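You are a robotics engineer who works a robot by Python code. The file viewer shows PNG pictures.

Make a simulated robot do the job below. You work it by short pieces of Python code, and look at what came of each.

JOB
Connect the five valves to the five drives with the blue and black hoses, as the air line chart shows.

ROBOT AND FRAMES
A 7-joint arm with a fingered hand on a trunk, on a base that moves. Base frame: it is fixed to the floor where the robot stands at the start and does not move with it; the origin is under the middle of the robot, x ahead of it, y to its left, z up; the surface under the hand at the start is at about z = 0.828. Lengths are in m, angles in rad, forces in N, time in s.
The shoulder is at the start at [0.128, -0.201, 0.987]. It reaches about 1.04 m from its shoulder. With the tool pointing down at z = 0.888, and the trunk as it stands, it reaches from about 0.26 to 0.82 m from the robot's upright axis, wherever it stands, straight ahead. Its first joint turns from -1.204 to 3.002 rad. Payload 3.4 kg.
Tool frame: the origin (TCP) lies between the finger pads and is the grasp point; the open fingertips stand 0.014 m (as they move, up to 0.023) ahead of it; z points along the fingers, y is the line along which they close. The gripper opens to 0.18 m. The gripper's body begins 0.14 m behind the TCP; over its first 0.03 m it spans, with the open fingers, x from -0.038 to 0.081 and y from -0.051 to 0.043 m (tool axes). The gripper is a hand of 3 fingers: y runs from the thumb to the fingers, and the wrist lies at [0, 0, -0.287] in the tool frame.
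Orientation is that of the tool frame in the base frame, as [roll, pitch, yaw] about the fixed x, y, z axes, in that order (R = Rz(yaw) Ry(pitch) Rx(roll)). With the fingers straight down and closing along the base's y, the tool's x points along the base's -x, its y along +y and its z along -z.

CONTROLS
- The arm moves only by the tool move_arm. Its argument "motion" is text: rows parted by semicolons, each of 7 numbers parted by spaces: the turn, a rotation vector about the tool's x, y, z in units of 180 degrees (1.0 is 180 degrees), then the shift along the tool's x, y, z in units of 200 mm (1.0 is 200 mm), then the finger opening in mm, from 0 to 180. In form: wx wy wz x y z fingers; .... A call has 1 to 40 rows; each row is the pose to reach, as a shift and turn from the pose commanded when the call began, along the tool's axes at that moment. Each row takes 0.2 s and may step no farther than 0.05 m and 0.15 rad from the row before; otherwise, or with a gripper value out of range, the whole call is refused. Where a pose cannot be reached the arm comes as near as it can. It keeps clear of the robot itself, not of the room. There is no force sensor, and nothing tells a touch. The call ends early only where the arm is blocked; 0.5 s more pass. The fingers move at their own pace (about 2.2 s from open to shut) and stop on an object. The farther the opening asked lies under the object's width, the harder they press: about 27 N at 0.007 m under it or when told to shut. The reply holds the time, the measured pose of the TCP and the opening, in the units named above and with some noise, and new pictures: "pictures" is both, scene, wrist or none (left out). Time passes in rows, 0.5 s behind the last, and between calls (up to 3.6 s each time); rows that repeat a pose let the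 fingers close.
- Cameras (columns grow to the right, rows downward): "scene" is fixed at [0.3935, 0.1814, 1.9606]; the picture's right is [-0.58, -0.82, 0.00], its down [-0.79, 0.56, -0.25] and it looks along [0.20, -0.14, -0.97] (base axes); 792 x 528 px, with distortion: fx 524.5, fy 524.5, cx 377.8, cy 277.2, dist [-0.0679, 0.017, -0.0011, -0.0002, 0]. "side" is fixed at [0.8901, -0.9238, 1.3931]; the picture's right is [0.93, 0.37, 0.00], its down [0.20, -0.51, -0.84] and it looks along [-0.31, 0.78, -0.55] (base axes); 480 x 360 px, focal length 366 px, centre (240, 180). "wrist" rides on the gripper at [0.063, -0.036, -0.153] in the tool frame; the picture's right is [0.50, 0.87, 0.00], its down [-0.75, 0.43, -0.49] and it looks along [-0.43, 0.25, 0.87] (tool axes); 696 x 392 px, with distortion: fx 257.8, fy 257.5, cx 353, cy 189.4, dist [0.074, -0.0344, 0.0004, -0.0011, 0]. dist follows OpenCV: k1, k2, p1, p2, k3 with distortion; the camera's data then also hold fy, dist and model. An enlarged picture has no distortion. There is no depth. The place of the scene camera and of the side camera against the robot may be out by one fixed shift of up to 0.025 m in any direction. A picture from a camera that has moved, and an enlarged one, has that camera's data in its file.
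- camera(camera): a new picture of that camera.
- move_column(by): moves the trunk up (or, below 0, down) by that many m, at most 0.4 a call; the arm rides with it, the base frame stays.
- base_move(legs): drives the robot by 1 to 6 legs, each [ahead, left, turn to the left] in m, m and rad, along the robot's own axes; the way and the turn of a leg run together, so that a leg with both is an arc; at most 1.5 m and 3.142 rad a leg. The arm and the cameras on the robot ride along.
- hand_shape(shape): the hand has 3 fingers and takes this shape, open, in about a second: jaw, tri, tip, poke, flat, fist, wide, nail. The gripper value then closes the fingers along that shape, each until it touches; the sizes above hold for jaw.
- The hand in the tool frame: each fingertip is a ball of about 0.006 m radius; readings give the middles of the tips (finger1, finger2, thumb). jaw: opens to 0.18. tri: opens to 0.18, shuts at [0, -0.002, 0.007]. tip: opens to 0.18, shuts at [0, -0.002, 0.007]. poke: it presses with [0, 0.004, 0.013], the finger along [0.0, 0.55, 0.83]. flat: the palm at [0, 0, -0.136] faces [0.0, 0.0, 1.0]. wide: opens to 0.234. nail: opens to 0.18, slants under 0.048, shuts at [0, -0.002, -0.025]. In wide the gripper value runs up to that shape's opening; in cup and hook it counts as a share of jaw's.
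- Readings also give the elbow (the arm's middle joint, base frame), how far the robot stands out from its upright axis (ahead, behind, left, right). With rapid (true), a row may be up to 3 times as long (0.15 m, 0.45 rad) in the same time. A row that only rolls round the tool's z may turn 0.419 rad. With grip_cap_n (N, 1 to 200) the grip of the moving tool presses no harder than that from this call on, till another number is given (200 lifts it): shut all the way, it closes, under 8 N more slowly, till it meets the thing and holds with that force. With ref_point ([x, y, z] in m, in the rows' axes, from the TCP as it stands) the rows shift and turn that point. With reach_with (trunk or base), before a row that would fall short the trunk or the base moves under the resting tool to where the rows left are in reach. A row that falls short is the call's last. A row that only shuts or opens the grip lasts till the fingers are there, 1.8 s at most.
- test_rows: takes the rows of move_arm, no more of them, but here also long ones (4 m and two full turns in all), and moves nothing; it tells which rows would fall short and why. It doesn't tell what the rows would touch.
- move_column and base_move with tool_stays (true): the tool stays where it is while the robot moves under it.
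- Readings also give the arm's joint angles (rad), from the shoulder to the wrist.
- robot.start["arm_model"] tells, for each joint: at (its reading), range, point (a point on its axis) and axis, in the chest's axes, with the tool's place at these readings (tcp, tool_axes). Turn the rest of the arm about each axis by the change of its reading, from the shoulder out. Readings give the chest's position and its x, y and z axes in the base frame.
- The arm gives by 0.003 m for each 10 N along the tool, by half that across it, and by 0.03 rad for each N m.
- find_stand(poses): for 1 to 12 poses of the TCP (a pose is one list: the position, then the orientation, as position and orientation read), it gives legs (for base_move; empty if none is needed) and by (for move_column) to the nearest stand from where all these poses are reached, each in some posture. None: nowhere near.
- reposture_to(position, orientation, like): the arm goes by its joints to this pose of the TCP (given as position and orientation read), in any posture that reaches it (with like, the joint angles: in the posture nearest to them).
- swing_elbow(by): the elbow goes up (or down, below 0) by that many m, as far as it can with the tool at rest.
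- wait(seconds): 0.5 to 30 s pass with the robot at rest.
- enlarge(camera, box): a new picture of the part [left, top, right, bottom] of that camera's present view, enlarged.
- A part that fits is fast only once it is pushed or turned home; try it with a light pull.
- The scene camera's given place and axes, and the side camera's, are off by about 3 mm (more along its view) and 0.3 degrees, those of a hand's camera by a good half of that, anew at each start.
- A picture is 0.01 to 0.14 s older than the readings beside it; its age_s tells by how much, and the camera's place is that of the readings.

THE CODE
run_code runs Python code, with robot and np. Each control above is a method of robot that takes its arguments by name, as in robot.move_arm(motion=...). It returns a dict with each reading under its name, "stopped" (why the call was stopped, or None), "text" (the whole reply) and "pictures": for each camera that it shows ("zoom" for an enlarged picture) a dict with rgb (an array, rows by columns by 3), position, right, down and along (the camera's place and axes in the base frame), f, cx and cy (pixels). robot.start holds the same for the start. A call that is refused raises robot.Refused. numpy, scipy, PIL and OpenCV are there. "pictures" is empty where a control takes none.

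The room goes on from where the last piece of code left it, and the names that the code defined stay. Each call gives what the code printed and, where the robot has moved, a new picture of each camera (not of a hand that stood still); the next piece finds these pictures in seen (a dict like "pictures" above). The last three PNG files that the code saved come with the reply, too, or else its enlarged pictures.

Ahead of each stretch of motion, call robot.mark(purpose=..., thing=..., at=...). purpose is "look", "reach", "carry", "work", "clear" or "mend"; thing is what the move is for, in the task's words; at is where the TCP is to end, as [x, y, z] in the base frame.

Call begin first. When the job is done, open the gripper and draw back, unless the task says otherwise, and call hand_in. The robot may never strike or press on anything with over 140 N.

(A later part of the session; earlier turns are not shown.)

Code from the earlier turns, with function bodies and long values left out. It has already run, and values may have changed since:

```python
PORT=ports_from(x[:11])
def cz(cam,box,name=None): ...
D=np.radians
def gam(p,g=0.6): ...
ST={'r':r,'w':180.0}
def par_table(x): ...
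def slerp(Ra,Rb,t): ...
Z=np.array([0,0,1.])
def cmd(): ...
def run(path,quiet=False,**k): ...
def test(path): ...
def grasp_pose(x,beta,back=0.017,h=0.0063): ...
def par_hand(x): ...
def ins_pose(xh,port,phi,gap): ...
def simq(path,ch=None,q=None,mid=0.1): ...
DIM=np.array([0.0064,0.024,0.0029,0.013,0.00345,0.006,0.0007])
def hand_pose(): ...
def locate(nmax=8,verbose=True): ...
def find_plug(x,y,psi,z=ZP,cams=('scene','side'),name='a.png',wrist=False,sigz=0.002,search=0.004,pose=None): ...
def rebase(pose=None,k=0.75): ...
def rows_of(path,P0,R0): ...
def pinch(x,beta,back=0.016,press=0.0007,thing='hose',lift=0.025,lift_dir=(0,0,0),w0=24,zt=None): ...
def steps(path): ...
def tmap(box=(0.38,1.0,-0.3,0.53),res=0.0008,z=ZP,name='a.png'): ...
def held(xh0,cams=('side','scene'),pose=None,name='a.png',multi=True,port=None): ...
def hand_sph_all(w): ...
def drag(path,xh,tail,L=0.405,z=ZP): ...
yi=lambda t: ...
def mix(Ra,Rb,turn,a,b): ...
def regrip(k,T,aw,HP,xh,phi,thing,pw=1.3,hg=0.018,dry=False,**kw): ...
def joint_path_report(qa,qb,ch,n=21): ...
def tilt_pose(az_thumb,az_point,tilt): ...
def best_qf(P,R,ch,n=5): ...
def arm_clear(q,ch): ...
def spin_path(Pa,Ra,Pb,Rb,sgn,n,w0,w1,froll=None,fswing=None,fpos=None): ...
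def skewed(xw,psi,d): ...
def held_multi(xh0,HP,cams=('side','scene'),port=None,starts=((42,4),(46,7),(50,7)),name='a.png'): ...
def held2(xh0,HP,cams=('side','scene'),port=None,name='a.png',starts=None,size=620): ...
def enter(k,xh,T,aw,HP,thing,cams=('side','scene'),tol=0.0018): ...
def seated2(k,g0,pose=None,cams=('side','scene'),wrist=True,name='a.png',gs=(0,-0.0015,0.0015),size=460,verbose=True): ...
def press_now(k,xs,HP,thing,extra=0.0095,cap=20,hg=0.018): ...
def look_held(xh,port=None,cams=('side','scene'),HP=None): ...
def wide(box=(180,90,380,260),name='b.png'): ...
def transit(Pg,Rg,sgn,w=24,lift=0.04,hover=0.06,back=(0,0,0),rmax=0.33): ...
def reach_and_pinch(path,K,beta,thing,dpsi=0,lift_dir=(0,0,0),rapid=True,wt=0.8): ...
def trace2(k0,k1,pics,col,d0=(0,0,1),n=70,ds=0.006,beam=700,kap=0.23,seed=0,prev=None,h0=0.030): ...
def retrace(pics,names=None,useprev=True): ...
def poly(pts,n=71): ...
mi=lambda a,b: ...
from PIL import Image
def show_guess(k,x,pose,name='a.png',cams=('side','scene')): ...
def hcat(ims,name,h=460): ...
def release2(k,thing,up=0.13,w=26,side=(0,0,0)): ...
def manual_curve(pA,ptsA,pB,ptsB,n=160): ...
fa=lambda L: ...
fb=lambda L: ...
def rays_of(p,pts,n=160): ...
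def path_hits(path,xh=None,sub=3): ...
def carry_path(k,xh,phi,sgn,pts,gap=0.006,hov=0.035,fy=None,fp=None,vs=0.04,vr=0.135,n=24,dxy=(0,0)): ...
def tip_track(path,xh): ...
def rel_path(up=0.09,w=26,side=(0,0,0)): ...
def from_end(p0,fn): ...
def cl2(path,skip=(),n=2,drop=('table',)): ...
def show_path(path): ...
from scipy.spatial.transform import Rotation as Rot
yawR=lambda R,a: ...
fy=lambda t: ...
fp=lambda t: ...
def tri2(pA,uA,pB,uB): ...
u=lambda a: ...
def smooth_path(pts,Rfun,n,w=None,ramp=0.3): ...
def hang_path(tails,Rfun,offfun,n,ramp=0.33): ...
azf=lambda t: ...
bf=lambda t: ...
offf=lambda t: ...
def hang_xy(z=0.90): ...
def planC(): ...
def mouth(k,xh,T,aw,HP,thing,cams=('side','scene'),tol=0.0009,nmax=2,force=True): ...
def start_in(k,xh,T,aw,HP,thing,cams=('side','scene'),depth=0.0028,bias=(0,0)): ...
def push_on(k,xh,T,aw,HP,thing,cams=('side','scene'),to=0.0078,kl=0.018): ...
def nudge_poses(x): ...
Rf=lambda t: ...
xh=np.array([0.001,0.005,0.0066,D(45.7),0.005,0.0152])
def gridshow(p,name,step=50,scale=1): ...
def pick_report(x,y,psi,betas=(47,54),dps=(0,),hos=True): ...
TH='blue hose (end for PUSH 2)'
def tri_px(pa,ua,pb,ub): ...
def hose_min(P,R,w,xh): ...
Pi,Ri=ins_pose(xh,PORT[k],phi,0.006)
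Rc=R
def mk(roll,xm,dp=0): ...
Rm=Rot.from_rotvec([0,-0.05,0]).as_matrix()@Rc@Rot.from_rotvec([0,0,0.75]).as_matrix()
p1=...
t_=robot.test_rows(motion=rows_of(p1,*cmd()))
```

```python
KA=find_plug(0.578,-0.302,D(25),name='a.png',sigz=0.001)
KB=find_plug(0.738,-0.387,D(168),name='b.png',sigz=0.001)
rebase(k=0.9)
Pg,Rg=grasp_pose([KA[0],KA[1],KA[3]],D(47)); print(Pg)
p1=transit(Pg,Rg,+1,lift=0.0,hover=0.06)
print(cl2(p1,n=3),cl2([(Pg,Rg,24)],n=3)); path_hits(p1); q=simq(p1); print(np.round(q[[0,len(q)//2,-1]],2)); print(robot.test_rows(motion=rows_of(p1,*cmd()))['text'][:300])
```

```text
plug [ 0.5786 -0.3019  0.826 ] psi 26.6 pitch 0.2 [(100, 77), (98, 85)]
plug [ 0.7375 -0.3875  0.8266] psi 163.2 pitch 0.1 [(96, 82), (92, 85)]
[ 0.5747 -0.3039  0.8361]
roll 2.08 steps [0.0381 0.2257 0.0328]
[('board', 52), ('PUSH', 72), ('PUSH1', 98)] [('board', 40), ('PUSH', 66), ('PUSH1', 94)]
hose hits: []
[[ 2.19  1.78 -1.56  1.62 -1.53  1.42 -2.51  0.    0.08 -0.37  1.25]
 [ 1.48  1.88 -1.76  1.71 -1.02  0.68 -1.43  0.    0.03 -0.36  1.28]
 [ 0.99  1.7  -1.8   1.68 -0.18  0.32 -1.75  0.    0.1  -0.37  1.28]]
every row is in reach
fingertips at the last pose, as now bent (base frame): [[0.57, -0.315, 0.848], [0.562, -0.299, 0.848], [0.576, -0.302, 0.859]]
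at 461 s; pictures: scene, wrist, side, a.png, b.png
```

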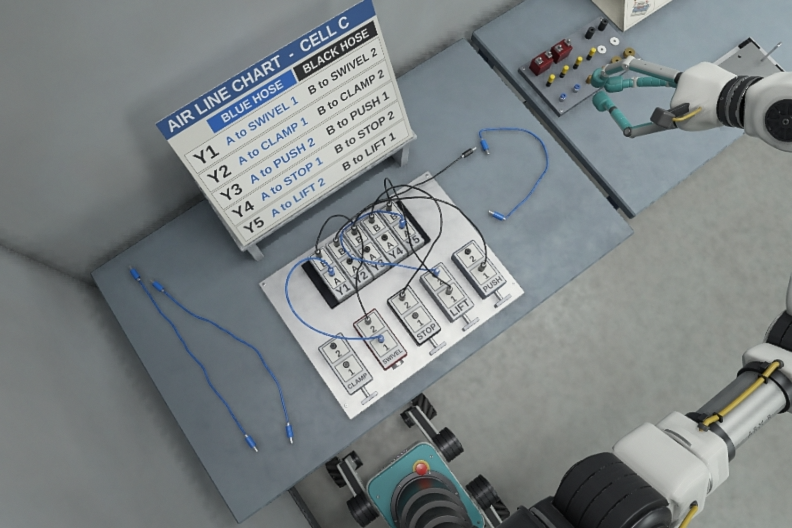

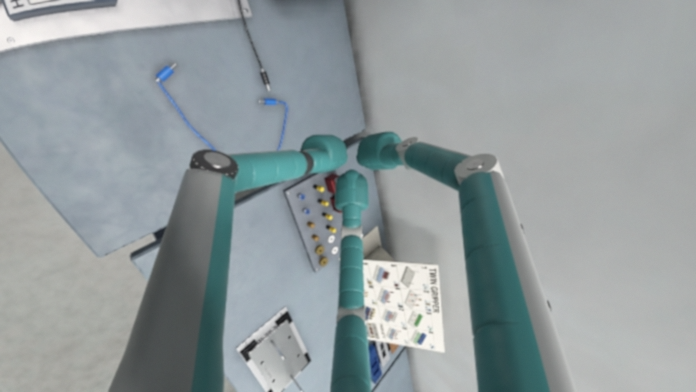

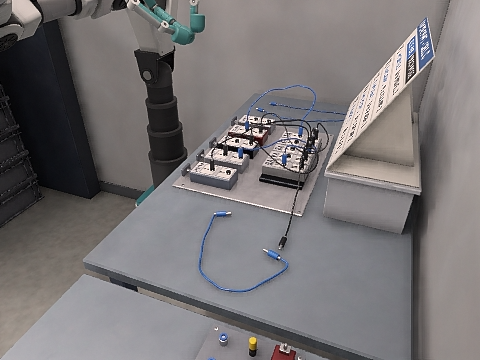

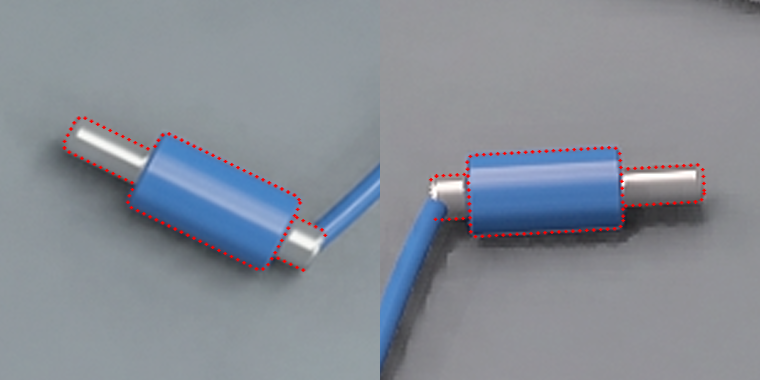

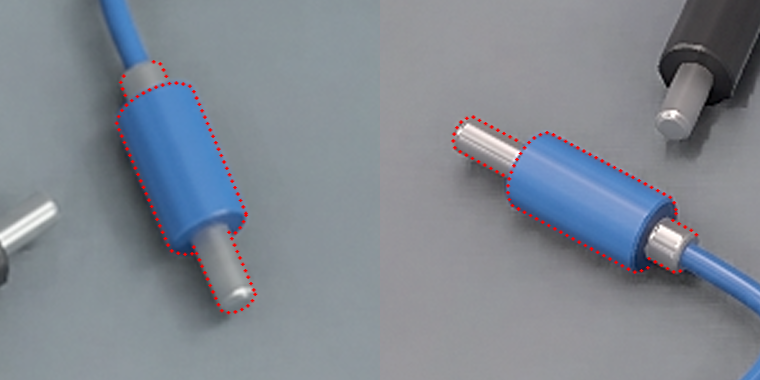

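```python
robot.mark(purpose='mend',thing=TH,at=list(map(float,Pg)))
ST['bad']=False
r=run(p1,rapid=True)
xw=find_plug(KA[0],KA[1],KA[3],cams=(),wrist=True,sigz=1e-4,search=0.002,name='c.png'); print((xw[:2]-KA[:2])*1000,np.degrees(xw[3]-KA[3]))
```

```text
t 464.9 pos [0.5647, -0.3072, 0.8555] ori [-2.385, 0.003, -1.105] w 0.0247 stopped None
 tips [[0.015, 0.009, 0.007], [-0.0153, 0.0096, 0.0068], [0.0001, -0.0184, 0.007]] 
 q [1.988, 1.808, -2.559, 1.604, -0.78, 0.482, -1.306] elbow [0.0643, -0.3617, 1.2272] chest [0.0998, 0.2101, 1.2808]
 err mm [1.  2.2 0.2] cam [0.7 2.9 1.3] rad [ 0.0054 -0.0041  0.0021]
plug [ 0.5794 -0.3028  0.8265] psi 26.5 pitch -0.0 [(66, 59)]
[ 0.7587 -0.8683] -0.09526549381145547
at 465 s; pictures: scene, wrist, side, c.png
```

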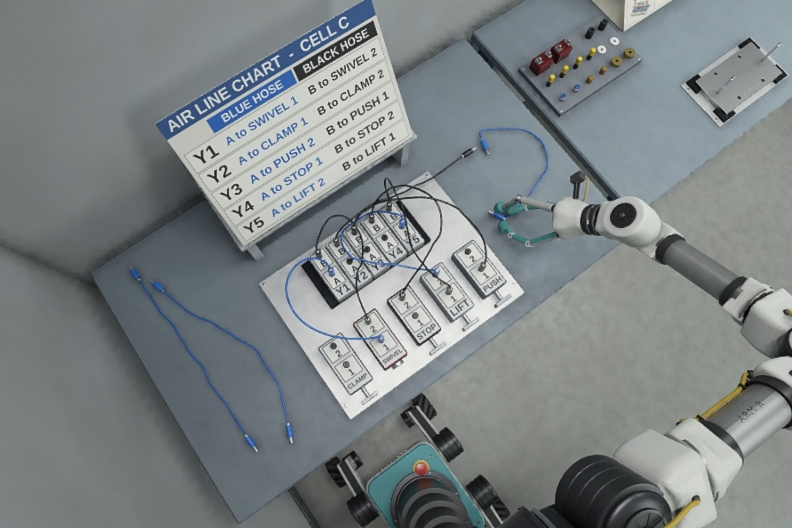

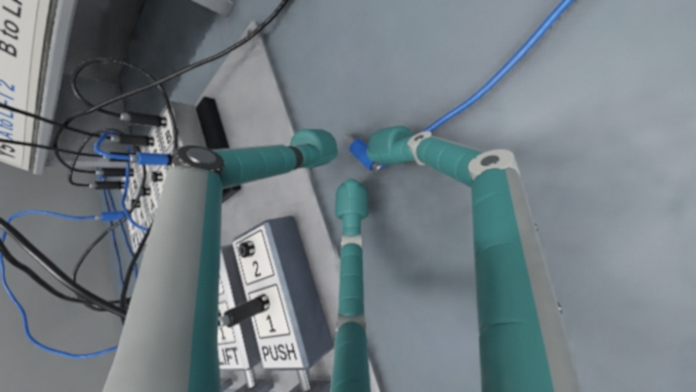

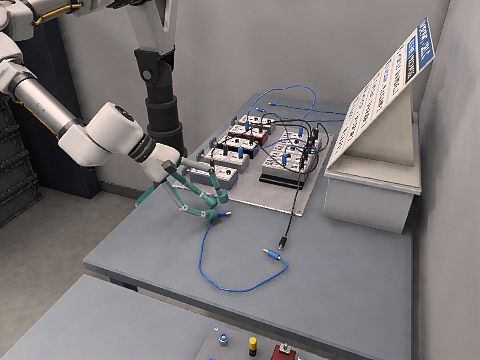

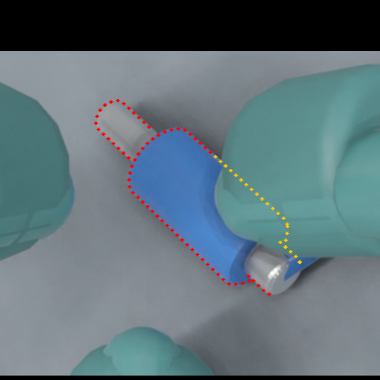

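```python
xp=[xw[0]*0.8+KA[0]*0.2,xw[1]*0.8+KA[1]*0.2,xw[3]]
C,a=par_table(xp); print(C,a,DIM)
rear=C-a*0.028
H=np.array([rear+np.array([np.cos(D(279)),np.sin(D(279)),0])*s-Z*min(0.0047,s*0.15) for s in np.linspace(0,0.06,30)])
for bk in (0.016,0.0145,0.013):
  for b in (47,50):
    Pg_,Rg_=grasp_pose(xp,D(b),bk); out=[]
    for w in (24,18,13.5):
        S,rr=hand_sph_all(w); X=S@Rg_.T+Pg_-Z*0.001; out.append(round(1000*(np.linalg.norm(X[:,None]-H[None],axis=2)-rr[:,None]-0.0018).min(),1))
    print(bk,b,out)
```

```text
[ 0.59   -0.2972  0.8265] [0.8952 0.4458 0.    ] [0.0064 0.024  0.0029 0.013  0.0034 0.006  0.0007]
0.016 47 [np.float64(0.7), np.float64(1.2), np.float64(1.5)]
0.016 50 [np.float64(1.5), np.float64(1.9), np.float64(2.2)]
0.0145 47 [np.float64(1.6), np.float64(2.0), np.float64(2.3)]
0.0145 50 [np.float64(2.3), np.float64(2.8), np.float64(3.1)]
0.013 47 [np.float64(2.4), np.float64(2.8), np.float64(3.1)]
0.013 50 [np.float64(3.3), np.float64(3.7), np.float64(4.0)]
at 465 s; pictures: none, as the robot has not moved
```

```python
rebase(k=0.85)
ok=pinch(xp,D(47),back=0.0155,thing=TH,lift_dir=(-0.004,0,0))
HP=hand_pose()
xh,T,aw,_=held([0.001,.005,.0066,D(45),0,.015],pose=HP,name=None)
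xh,T,aw,_=held2(xh,HP,starts=8,size=460)
print(xh)
```

```text
t 466.6 pos [0.5763, -0.3049, 0.8341] ori [-2.388, -0.002, -1.106] w 0.0136 stopped None
 tips [[0.0109, 0.0031, 0.0071], [-0.0101, 0.0029, 0.0061], [0.0006, -0.0095, 0.006]] 
 q [1.819, 1.695, -2.557, 1.609, -0.433, 0.347, -1.574] elbow [0.1017, -0.3661, 1.2489] chest [0.0994, 0.2106, 1.2808]
 err mm [-0.4 -1.  -0.5] cam [-1.3  1.  -0.7] rad [-0.0004 -0.0037  0.0028]
span 0.020999999999999998
t 468.8 pos [0.5731, -0.3037, 0.8617] ori [-2.391, -0.002, -1.105] w 0.0095 stopped None
 tips [[0.011, 0.0056, 0.0071], [-0.0114, 0.0063, 0.0075], [-0.0003, -0.0104, 0.0073]] 
 q [1.721, 1.74, -2.368, 1.628, -0.632, 0.414, -1.386] elbow [0.0842, -0.3661, 1.2535] chest [0.0999, 0.2102, 1.2808]
 err mm [0.4 0.2 0.6] cam [ 2.  -0.5  0. ] rad [-0.0017 -0.001   0.0038]
in hand M [1.3 7.2 7.7] beta 42.0 side 0.1 back 14.5 shift [-0.9  0.6 -0.3] ['side', 'scene'] [(53, 39), (63, 55), (42, 30)] 
 tip [ 0.5984 -0.2927  0.8483] axis [ 0.8906  0.4462 -0.0879]
124 [1.2 6.6 7.5] beta 42.0 side 0.9 back 14.3 [-0.9  0.5 -0.1] [(53, 41), (64, 58), (41, 33)] [ 0.5987 -0.2929  0.8488] [ 0.897  0.433 -0.087]
123 [1.2 6.6 7.5] beta 42.1 side 0.9 back 14.3 [-0.9  0.5 -0. ] [(54, 39), (63, 58), (41, 34)] [ 0.5987 -0.2929  0.8489] [ 0.897  0.433 -0.086]
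108 [1.4 6.3 7.4] beta 41.6 side 0.5 back 14.0 [-0.4  0.2 -0. ] [(53, 40), (64, 60), (40, 19)] [ 0.5987 -0.2932  0.8491] [ 0.893  0.44  -0.094]
[0.0012 0.0066 0.0075 0.7332 0.0155 0.0143]
at 469 s; pictures: scene, wrist, side, a.png
```

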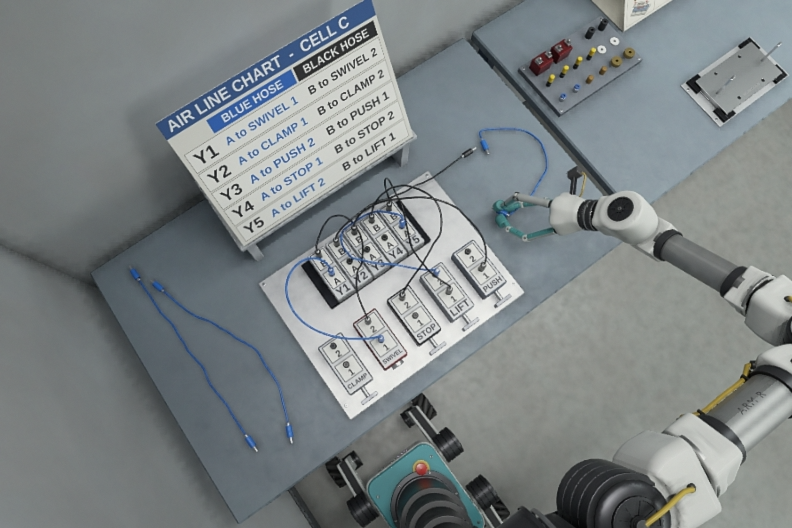

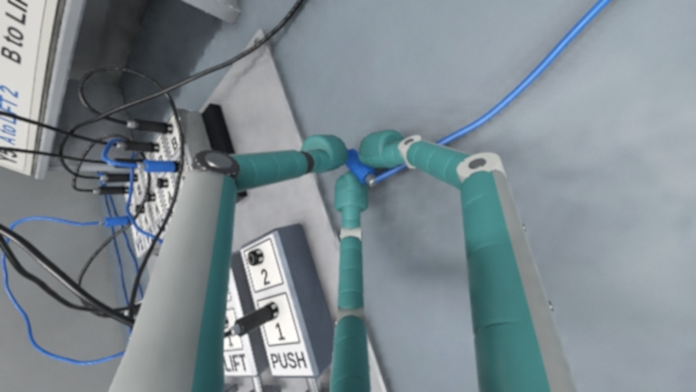

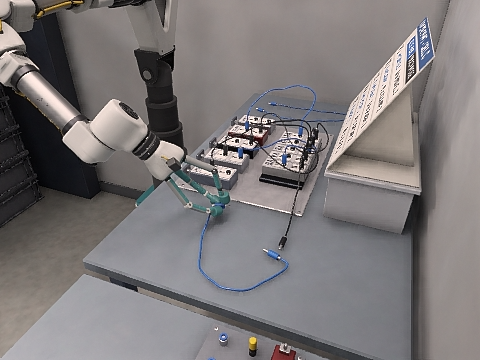

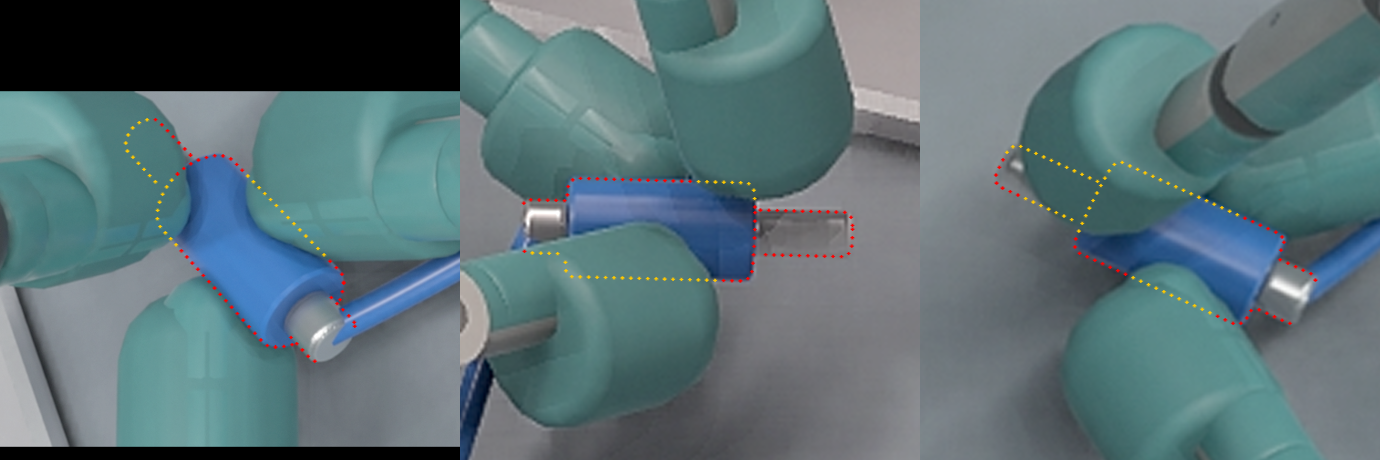

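```python
Pc,Rc=cmd(); Pg,Rg=grasp_pose(xp,D(47),0.0155)
B=np.array([Pc[0]+0.001,Pc[1],Pg[2]-0.002])
robot.mark(purpose='mend',thing=TH,at=list(map(float,B)))
r=run([(B+Z*0.010,Rc,9),(B+Z*0.001,Rc,9),(B,Rc,9),(B,Rc,5)],grip_cap_n=5)
HP=hand_pose()
xh,T,aw,_=held2(np.array([0.001,.005,.0066,D(46),0,.0145]),HP,starts=8,size=460)
```

```text
t 470.8 pos [0.5751, -0.303, 0.8345] ori [-2.388, -0.002, -1.105] w 0.0089 stopped None
 tips [[0.0095, 0.0036, 0.0067], [-0.0101, 0.0031, 0.0067], [0.0003, -0.0085, 0.0066]] 
 q [1.791, 1.7, -2.525, 1.616, -0.442, 0.349, -1.567] elbow [0.098, -0.3658, 1.2513] chest [0.0997, 0.2104, 1.2808]
 err mm [1.4 0.9 0.4] cam [ 1.1 -0.5  0.8] rad [-0.0004 -0.0037  0.0038]
97 [1.5 5.5 6.8] beta 46.5 side -0.0 back 14.6 [-1.1  0.1  0. ] [(32, 26), (51, 45), (45, 33)] [ 0.6006 -0.2918  0.8259] [ 0.893  0.449 -0.006]
96 [1.5 5.5 6.8] beta 46.6 side -0.0 back 14.6 [-1.1  0.1  0. ] [(32, 27), (51, 42), (46, 35)] [ 0.6006 -0.2918  0.826 ] [ 0.893  0.449 -0.004]
96 [1.5 5.5 6.8] beta 46.6 side 0.0 back 14.6 [-1.2  0.  -0. ] [(32, 26), (51, 45), (45, 32)] [ 0.6006 -0.2918  0.826 ] [ 0.894  0.449 -0.004]
at 471 s; pictures: scene, wrist, side, a.png
```

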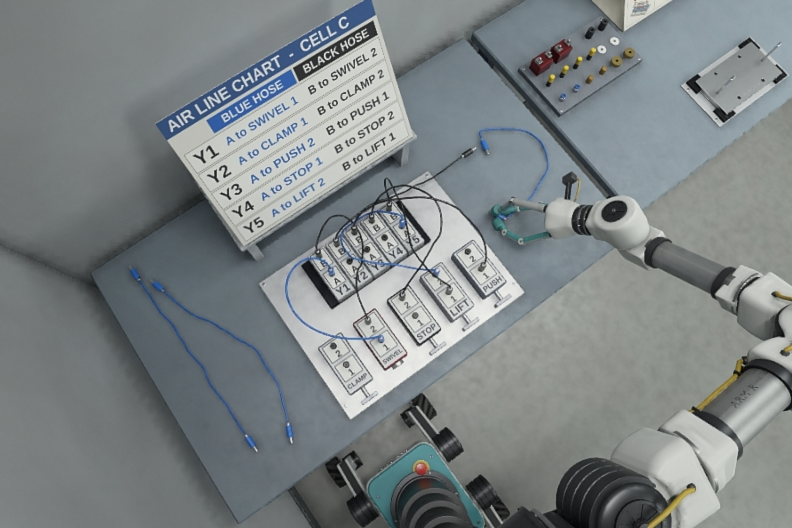

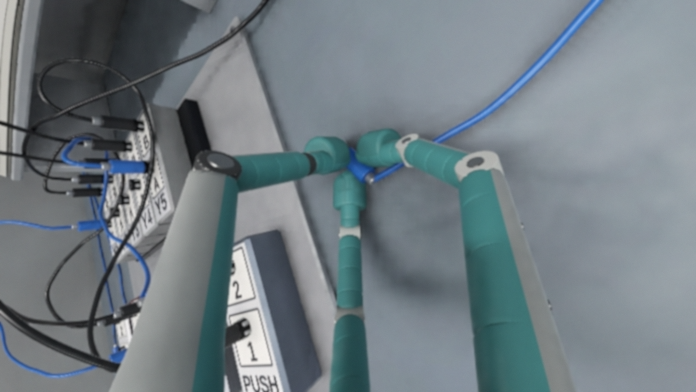

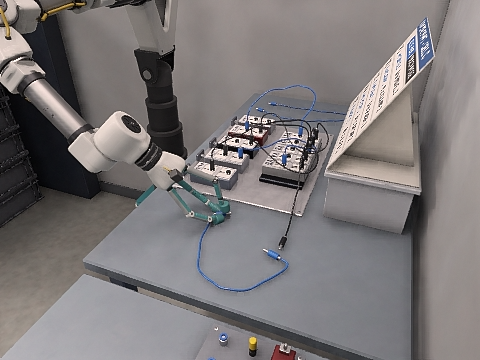

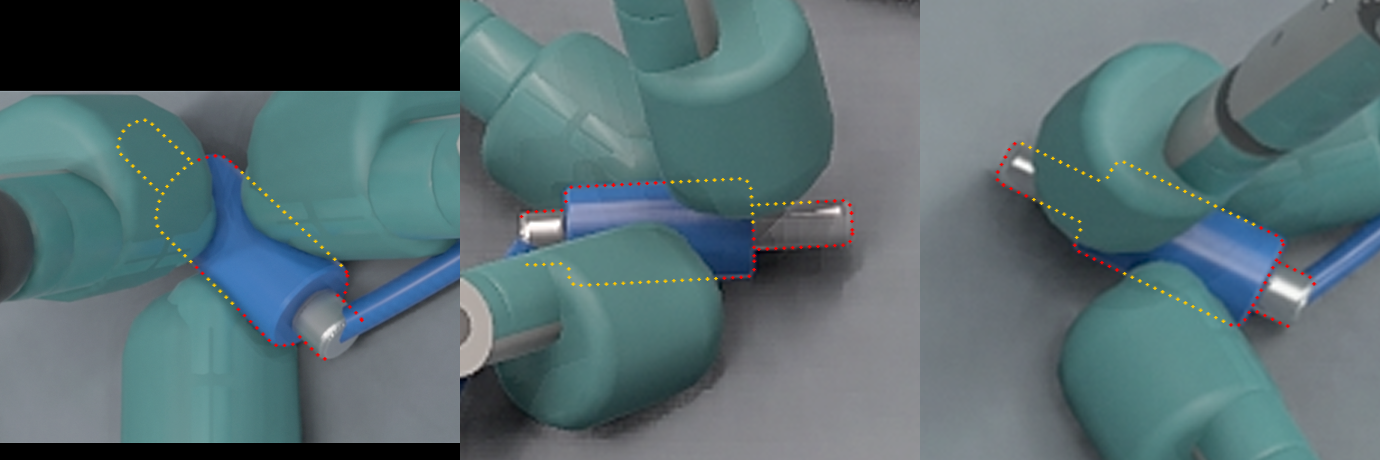

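```python
k='PUSH2'; phi=D(147)
Pi,Ri=ins_pose(xh,PORT[k],phi,0.006)
path,Pi,Ri=carry_path(k,xh,phi,+1,[(0.565,-0.31,0.875),(0.50,-0.345,1.01),(0.455,-0.335,1.145),(0.485,-0.23,1.15),Pi+np.array([-0.018,0.02,0.155]),Pi+np.array([-0.018,0.02,0.06])],gap=0.006,hov=0.018,fy=lambda t:np.clip((t-0.12)/0.68,0,1),fp=lambda t:np.clip((t-0.08)/0.72,0,1),n=34,vs=0.04,vr=0.14)
path=[(cmd()[0]+Z*0.004,cmd()[1],5)]+path
print(len(path),Pi); print(cl2(path,skip=(k,),n=4)); path_hits(path,xh); print(robot.test_rows(motion=rows_of(path,*cmd()))['text'][:300])
show_path(path); print(drag(path,xh,(0.755,-0.393)))
q=simq(path); print(np.round(q[::4],2))
```

```text
turn 121 steps [[0.0196 0.0019 0.0019]
 [0.0359 0.0268 0.0266]
 [0.0352 0.0876 0.0807]
 [0.029  0.1311 0.1015]
 [0.027  0.1396 0.0984]
 [0.0265 0.1398 0.0938]
 [0.0257 0.1329 0.0853]
 [0.0301 0.1398 0.0862]
 [0.033  0.1398 0.0833]
 [0.0318 0.1398 0.0813]
 [0.0255 0.1398 0.0802]
 [0.0154 0.1398 0.0802]
 [0.0123 0.1398 0.0812]
 [0.0222 0.1329 0.079 ]
 [0.0311 0.1398 0.0859]
 [0.0304 0.1398 0.0895]
 [0.0257 0.1398 0.0936]
 [0.0265 0.1398 0.0981]
 [0.0299 0.1398 0.1028]
 [0.0297 0.1387 0.1066]
 [0.0281 0.1116 0.0887]
 [0.0362 0.0482 0.039 ]
 [0.0395 0.0049 0.004 ]
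 [0.0381 0.0001 0.0001]
 [0.0321 0.     0.    ]
 [0.0139 0.     0.    ]]
27 [ 0.5375 -0.1757  0.9047]
[('PUSH1', 12), ('PUSH', 24), ('LIFT1', 36), ('LIFT', 40)]
hose hits: [(np.float64(25.0), {'k4': (3, 'f2t')}), (np.float64(25.3), {'k4': (-4, 'f2d')}), (np.float64(25.7), {'k4': (-4, 'f2d')}), (np.float64(26.0), {'k4': (3, 'f2d')})]
would fall short: row 23, 24 (row 23: joint 4 at its end (1 is at the shoulder); short by 0.024 m and 0.035 rad; another posture of the arm reaches the last pose; with reach_with the robot looks for a place from which the rows are in reach)
fingertips at the last pose, as now bent (base frame): [[0.
0 [ 0.574 -0.304  0.838] az 26 tilt 43 5
1 [ 0.57  -0.307  0.853] az 26 tilt 43 5.0
2 [ 0.56  -0.314  0.887] az 27 tilt 41 5.0
3 [ 0.547 -0.322  0.918] az 29 tilt 37 5.0
4 [ 0.534 -0.331  0.943] az 35 tilt 32 5.0
5 [ 0.522 -0.338  0.966] az 41 tilt 28 5.0
6 [ 0.51  -0.343  0.989] az 48 tilt 23 5.0
7 [ 0.499 -0.344  1.013] az 54 tilt 19 5.0
8 [ 0.489 -0.344  1.041] az 61 tilt 14 5.0
9 [ 0.478 -0.343  1.072] az 67 tilt 9 5.0
10 [ 0.468 -0.342  1.102] az 74 tilt 5 5.0
11 [ 0.46  -0.339  1.126] az 81 tilt 0 5.0
12 [ 0.457 -0.335  1.141] az 87 tilt 4 5.0
13 [ 0.458 -0.324  1.146] az 94 tilt 9 5.0
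14 [ 0.463 -0.302  1.148] az 100 tilt 13 5.0
15 [ 0.472 -0.272  1.149] az 106 tilt 18 5.0
16 [ 0.481 -0.243  1.149] az 113 tilt 23 5.0
17 [ 0.489 -0.22   1.145] az 120 tilt 27 5.0
18 [ 0.499 -0.198  1.133] az 126 tilt 32 5.0
19 [ 0.508 -0.179  1.112] az 133 tilt 37 5.0
20 [ 0.515 -0.164  1.087] az 139 tilt 41 5.0
21 [ 0.519 -0.157  1.06 ] az 145 tilt 45 5.0
22 [ 0.519 -0.156  1.024] az 147 tilt 46 5.0
23 [ 0.52  -0.157  0.984] az 147 tilt 46 5.0
24 [ 0.526 -0.163  0.947] az 147 tilt 46 5.0
25 [ 0.535 -0.173  0.918] az 147 tilt 46 5.0
26 [ 0.537 -0.176  0.905] az 147 tilt 46 5
(array([ 0.6807, -0.3774]), np.float64(-38.726634061220814))
[[ 1.46  1.66 -2.25  1.63 -0.28  0.32 -1.69  0.    0.11 -0.37  1.26]
 [ 0.95  1.8  -1.43  1.6  -0.85  0.78 -1.19  0.    0.08 -0.37  1.31]
 [ 0.95  1.74 -0.99  1.52 -1.24  1.45 -1.27  0.    0.1  -0.37  1.32]
 [ 0.6   1.74 -0.32  1.68 -1.48  1.83 -1.48  0.    0.12 -0.37  1.34]
 [ 0.11  2.13 -0.01  2.06 -1.43  1.41 -1.49  0.    0.13 -0.31  1.49]
 [-0.24  2.19  0.26  2.43 -1.94  1.27 -1.2   0.    0.21 -0.3   1.49]
 [-0.84  2.21  0.34  2.47 -2.56  1.33 -0.84  0.    0.32 -0.29  1.41]]
at 471 s; pictures: scene, wrist, side
```

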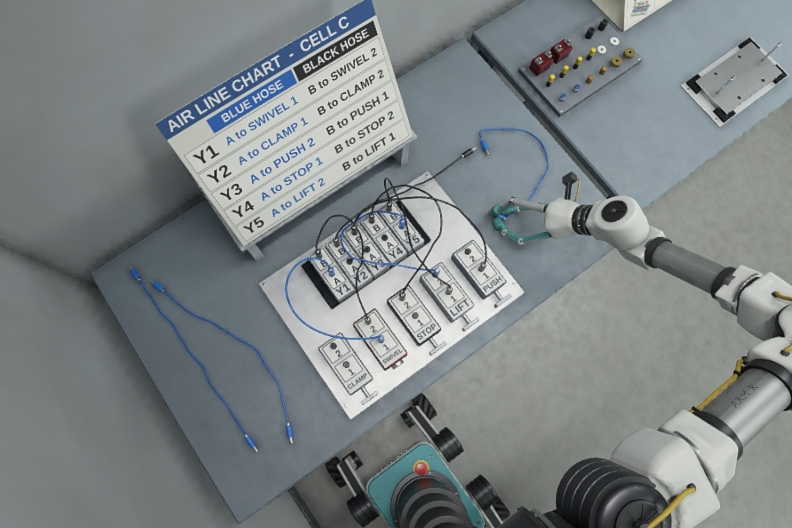

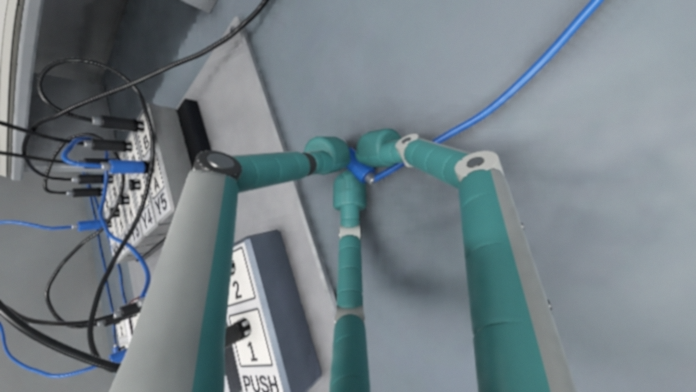

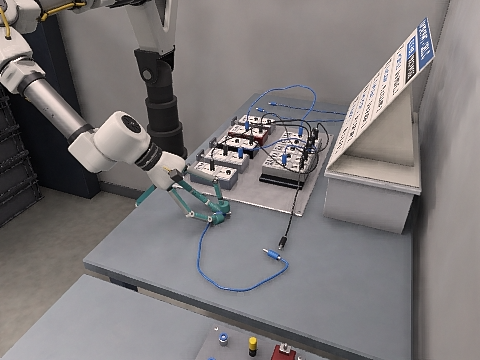

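```python
def mkp(off,fpe):
    path,Pi_,Ri_=carry_path(k,xh,phi,+1,[(0.565,-0.31,0.875),(0.50,-0.345,1.01),(0.455,-0.335,1.145),(0.495,-0.23,1.14),Pi+np.array([*off,0.15]),Pi+np.array([*off,0.06])],gap=0.006,hov=0.018,fy=lambda t:np.clip((t-0.12)/0.68,0,1),fp=lambda t:np.interp(t,[0,0.08,0.45,0.8,fpe,1.01],[0,0,0.5,0.78,1,1]),n=34,vs=0.04,vr=0.14)
    return [(cmd()[0]+Z*0.004,cmd()[1],5)]+path
import io,contextlib
def quiet(f,*a,**kw):
    with contextlib.redirect_stdout(io.StringIO()): return f(*a,**kw)
for off in ((-0.01,0.02),(0,0.022),(-0.015,0.025)):
    path=quiet(mkp,off,0.98); print(off,len(path),cl2(path,skip=(k,),n=2)); path_hits(path,xh); print(robot.test_rows(motion=rows_of(path,*cmd()))['text'][:120])
```

```text
(-0.01, 0.02) 26 [('PUSH1', 12), ('PUSH', 24)]
hose hits: [(np.float64(24.0), {'k4': (3, 'f2t')}), (np.float64(24.3), {'k4': (-4, 'f2d')}), (np.float64(24.7), {'k4': (-4, 'f2d')}), (np.float64(25.0), {'k4': (3, 'f2d')})]
every row is in reach
fingertips at the last pose, as now bent (base frame): [[0.55, -0.172, 0.902], [0.539, -0.189, 0.9
(0, 0.022) 26 [('PUSH1', 12), ('PUSH', 24)]
hose hits: [(np.float64(24.0), {'k4': (2, 'f2d')}), (np.float64(24.3), {'k4': (-4, 'f2d')}), (np.float64(24.7), {'k4': (-4, 'f2d')}), (np.float64(25.0), {'k4': (3, 'f2d')})]
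every row is in reach
fingertips at the last pose, as now bent (base frame): [[0.55, -0.172, 0.902], [0.539, -0.189, 0.9
(-0.015, 0.025) 26 [('PUSH1', 12), ('PUSH', 24)]
hose hits: [(np.float64(24.3), {'k4': (-3, 'f2d')}), (np.float64(24.7), {'k4': (-5, 'f2d')}), (np.float64(25.0), {'k4': (3, 'f2d')})]
every row is in reach
fingertips at the last pose, as now bent (base frame): [[0.55, -0.172, 0.902], [0.539, -0.189, 0.9
at 471 s; pictures: scene, wrist, side
```

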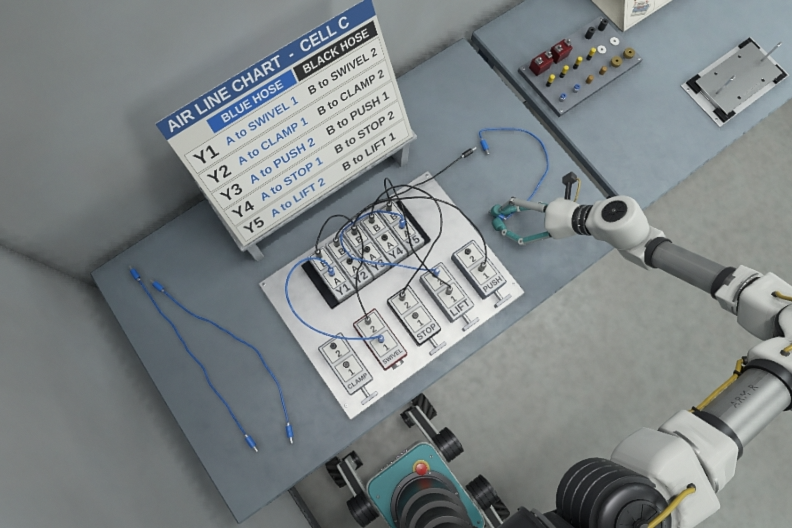

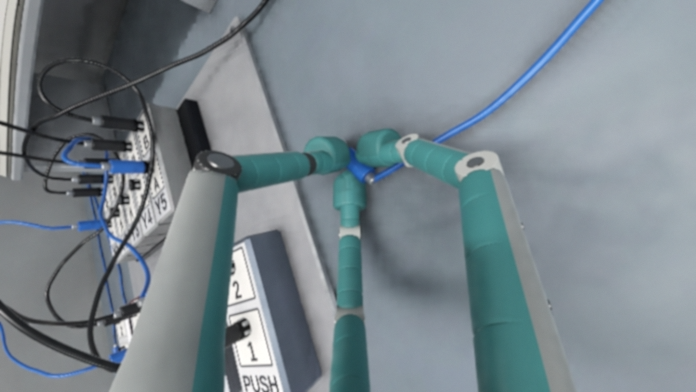

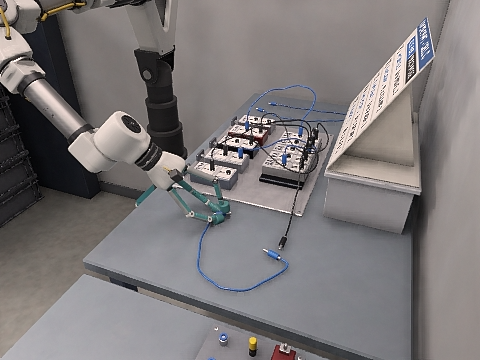

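```python
path=quiet(mkp,(-0.008,0.021),0.98)
i0=int(np.argmin([p[0][0] for p in path]))+1; print(i0,path[i0-1][0])
robot.mark(purpose='carry',thing=TH,at=list(map(float,Pi)))
r=run(path[:i0]); rest=path[i0:]
Image.fromarray(gam(cz('side',[120,0,400,310]),0.8)).save('b.png')
tmap((0.45,0.85,-0.55,-0.15),0.0005,name='a.png');
```

```text
13 [ 0.457  -0.3354  1.1399]
t 474.9 pos [0.4562, -0.3348, 1.1386] ori [3.096, -0.001, -0.047] w 0.0088 stopped None
 tips [[0.0101, 0.0054, 0.0068], [-0.0103, 0.0053, 0.0067], [-0.0007, -0.006, 0.005]] 
 q [1.639, 1.628, -1.215, 1.676, -1.585, 1.977, -1.48] elbow [0.1282, -0.3672, 1.2913] chest [0.0989, 0.2088, 1.2811]
 err mm [-0.8  0.6 -1.3] cam [ 1.4  0.6 -1.9] rad [-0.0047  0.0011  0.0024]
at 475 s; pictures: scene, wrist, side, b.png, a.png
```

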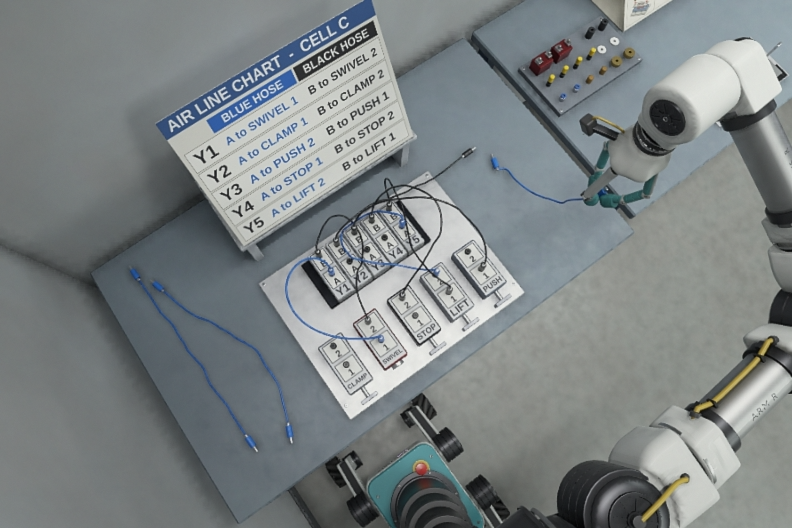

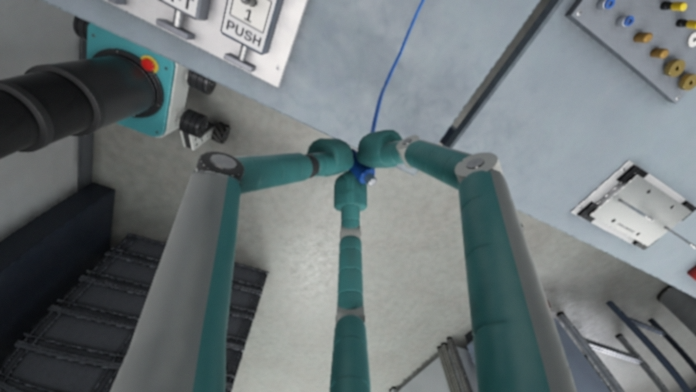

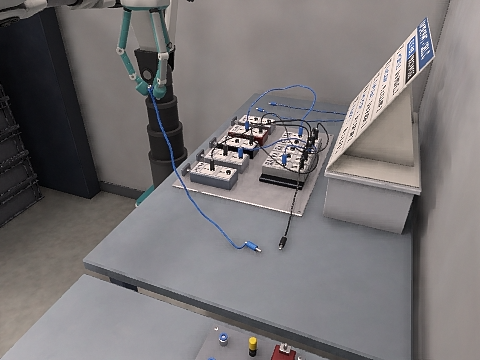

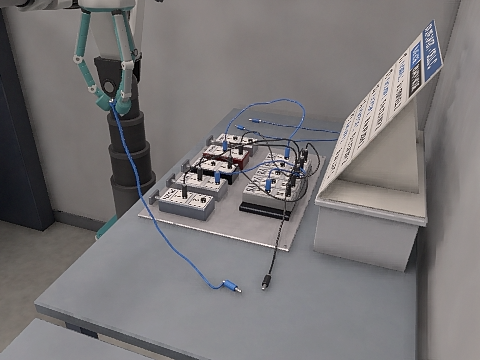

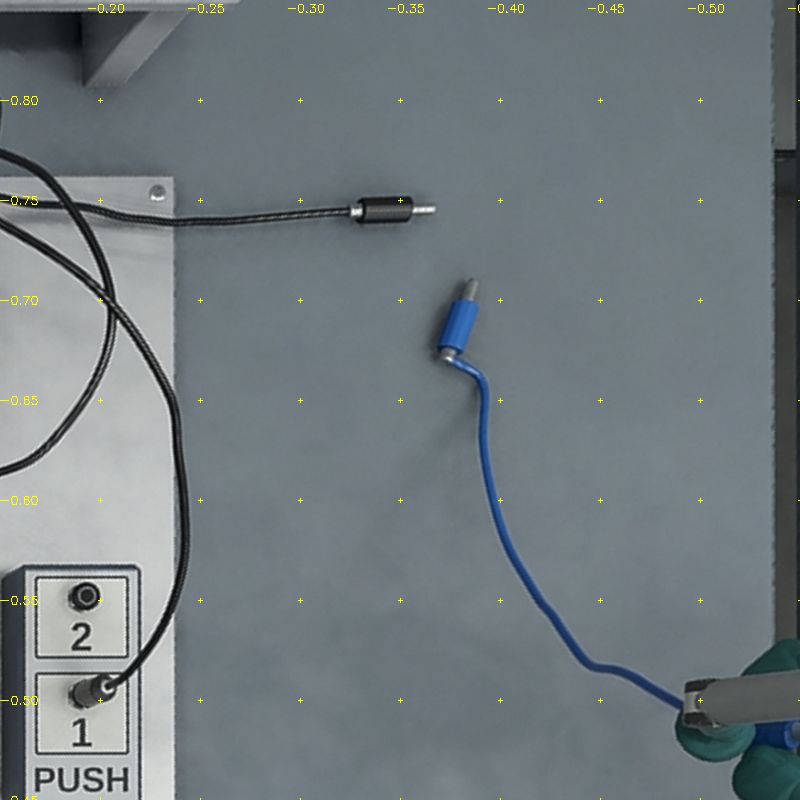

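```python
HP=hand_pose()
x1,T,aw,_=held([0.001,.007,.007,D(42),0,.0145],pose=HP,name=None)
x1,T,aw,_=held2(x1,HP,starts=12,size=460)
print(x1)
```

```text
in hand M [0.9 6.7 7.3] beta 38.3 side -0.0 back 15.2 shift [-1.6  0.1 -0.2] ['side', 'scene'] [(29, 28), (54, 38), (16, 14)] 
 tip [ 0.4578 -0.3259  1.1087] axis [ 0.0276  0.5825 -0.8124]
74 [0.9 6.6 7.3] beta 38.4 side -0.4 back 15.0 [-0.7  1.1 -0.3] [(30, 27), (54, 42), (17, 11)] [ 0.4581 -0.3263  1.1089] [ 0.021  0.585 -0.811]
49 [0.8 6.9 7.4] beta 40.8 side 0.7 back 15.4 [-0.2  0.1  0.1] [(30, 27), (48, 23), (15, 9)] [ 0.4588 -0.325   1.109 ] [ 0.041  0.617 -0.786]
46 [0.8 7.  7.4] beta 39.8 side 0.3 back 15.5 [-0.4  0.   0.2] [(29, 26), (50, 23), (15, 8)] [ 0.4584 -0.3253  1.1085] [ 0.034  0.604 -0.796]
[ 0.0009  0.0066  0.0073  0.6704 -0.0076  0.015 ]
at 475 s; pictures: a.png
```

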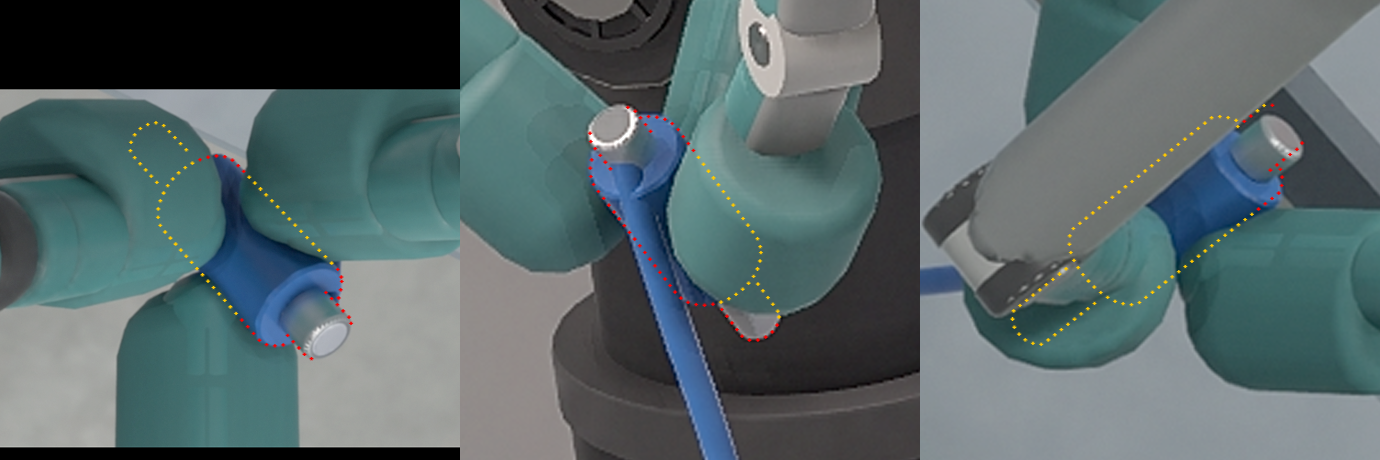

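```python
xh=x1.copy()
Pi,Ri=ins_pose(xh,PORT[k],phi,0.007); off=(-0.008,0.021)
path,Pi,Ri=quiet(carry_path,k,xh,phi,+1,[(0.49,-0.235,1.135),Pi+np.array([*off,0.15]),Pi+np.array([*off,0.06])],gap=0.007,hov=0.018,fy=lambda t:np.clip(t/0.65,0,1),fp=lambda t:np.clip(t/0.9,0,1),n=20,vs=0.04,vr=0.14)
print(len(path),cl2(path,skip=(k,),n=2)); path_hits(path,xh); t_=robot.test_rows(motion=rows_of(path,*cmd()))['text']; print(t_[:120])
if t_.startswith('every row'):
    robot.mark(purpose='carry',thing=TH,at=list(map(float,Pi)))
    r=run(path)
    HP=locate()
    xh,T,aw,_=look_held(xh,k,HP=HP)
    print(np.round(1000*(T-np.array(PORT[k])),2),aw)
```

```text
14 [('PUSH1', 12), ('PUSH', 27)]
hose hits: [(np.float64(12.0), {'k4': (1, 'f2d')}), (np.float64(12.3), {'k4': (-5, 'f2d')}), (np.float64(12.7), {'k4': (-3, 'f2d')}), (np.float64(13.0), {'k4': (4, 'f2d')})]
every row is in reach
fingertips at the last pose, as now bent (base frame): [[0.55, -0.171, 0.904], [0.539, -0.188, 0.9
t 478.3 pos [0.5371, -0.1737, 0.9075] ori [2.472, -0.007, 1.0] w 0.0062 stopped None
 tips [[0.0096, 0.0047, 0.0075], [-0.01, 0.0036, 0.0068], [-0.0007, -0.006, 0.005]] 
 q [1.148, 1.435, -1.449, 2.346, -2.522, 1.391, -1.497] elbow [0.2007, -0.3595, 1.25] chest [0.0999, 0.2101, 1.2812]
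 err mm [0.2 1.1 0.4] cam [ 1.6  2.1 -0.2] rad [-0.0001  0.001  -0.0009]
rings [] 
 corr [0. 0. 0.] [0. 0. 0.] res None
in hand M [1.3 5.8 7.6] beta 35.6 side -2.3 back 14.5 shift [-0.8 -0.6  0.6] ['side', 'scene'] [(28, 20), (59, 40), (24, 15)] 
 tip [ 0.5466 -0.1789  0.8769] axis [ 0.0226 -0.0545 -0.9983]
75 [1.1 6.2 7.5] beta 36.3 side -2.2 back 15.1 [-0.7 -0.7  0.3] [(29, 23), (60, 45), (22, 15)] [ 0.5463 -0.1789  0.8767] [ 0.013 -0.046 -0.999]
71 [1.2 6.1 7.5] beta 36.2 side -2.0 back 15.1 [-0.8 -0.6  0.4] [(29, 25), (59, 45), (23, 10)] [ 0.5464 -0.1788  0.8767] [ 0.016 -0.044 -0.999]
67 [1.2 6.1 7.5] beta 36.1 side -2.0 back 15.0 [-0.8 -0.6  0.4] [(29, 23), (60, 41), (22, 13)] [ 0.5465 -0.1787  0.8768] [ 0.018 -0.045 -0.999]
[0.79 0.3  6.27] [ 0.0131 -0.0465 -0.9988]
at 479 s; pictures: scene, wrist, side, a.png
```

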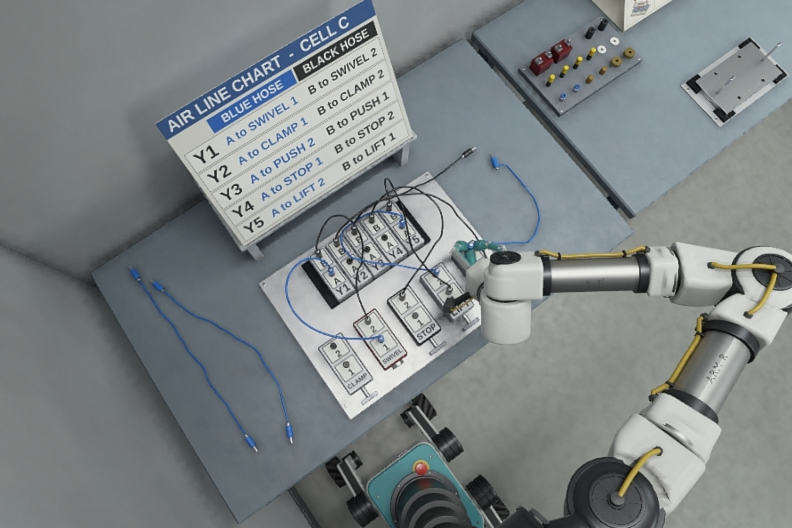

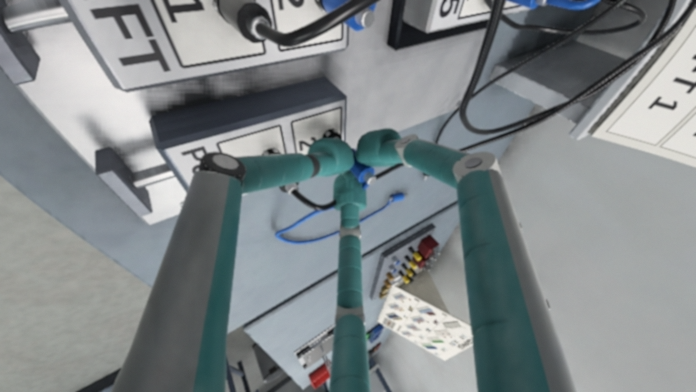

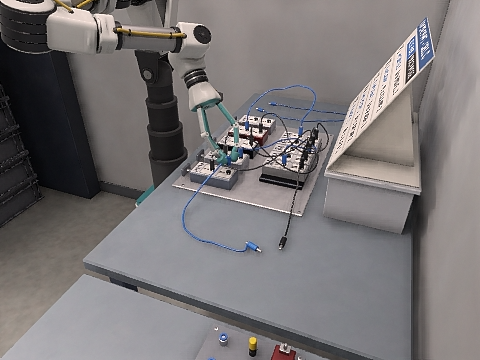

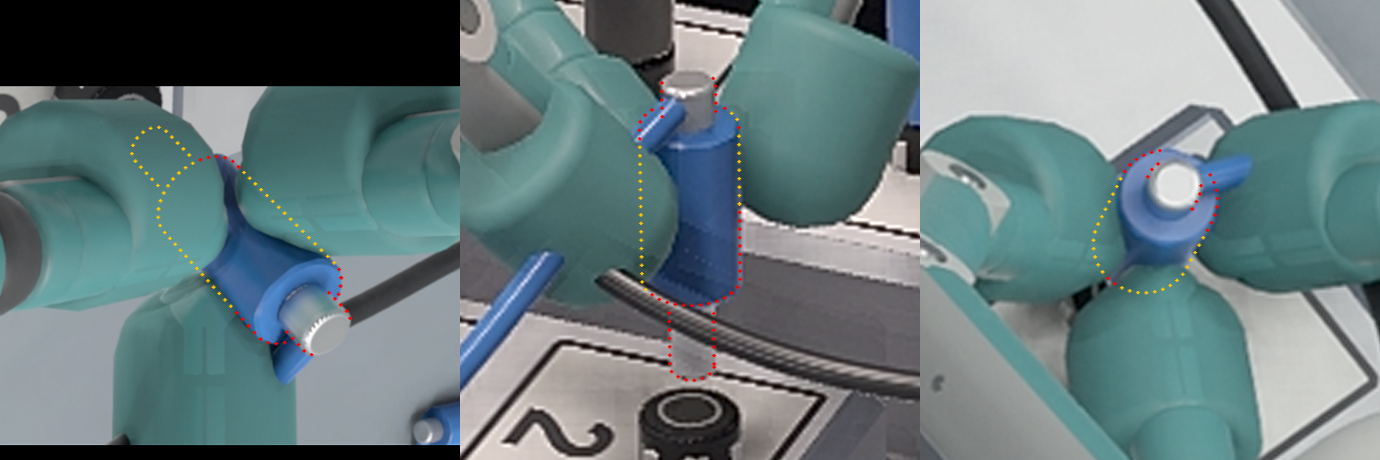

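```python
xh,T,aw,HP=mouth(k,xh,T,aw,HP,TH,nmax=1)
```

```text
t 479.7 pos [0.5363, -0.1763, 0.9023] ori [2.511, -0.037, 0.997] w 0.0054 stopped None
 tips [[0.0108, 0.0038, 0.0083], [-0.0099, 0.0041, 0.0081], [0.0002, -0.0075, 0.0056]] 
 q [1.145, 1.463, -1.445, 2.32, -2.475, 1.321, -1.52] elbow [0.1915, -0.3606, 1.2547] chest [0.0999, 0.2101, 1.2812]
 err mm [-0.2  0.2 -0.2] cam [ 1.3  0.7 -0.4] rad [-0.0002  0.0046 -0.0029]
rings [] 
 corr [0. 0. 0.] [0. 0. 0.] res None
74 [1.1 6.1 7.6] beta 37.0 side -0.6 back 15.5 [-0.2  0.1  0.7] [(30, 29), (63, 38), (33, 19)] [ 0.5454 -0.1796  0.8709] [ 0.002  0.031 -1.   ]
74 [1.1 6.2 7.6] beta 36.8 side -0.7 back 15.5 [-0.2  0.1  0.6] [(30, 28), (63, 38), (33, 20)] [ 0.5455 -0.1797  0.8709] [ 0.004  0.028 -1.   ]
69 [1.1 6.2 7.6] beta 37.2 side -0.6 back 15.6 [-0.1 -0.   0.6] [(30, 28), (63, 35), (31, 19)] [ 0.5453 -0.1796  0.8708] [-0.001  0.032 -0.999]
at mouth [-0.14 -0.4   0.44] [ 0.002  0.031 -1.   ]
at 480 s; pictures: scene, wrist, side, a.png
```

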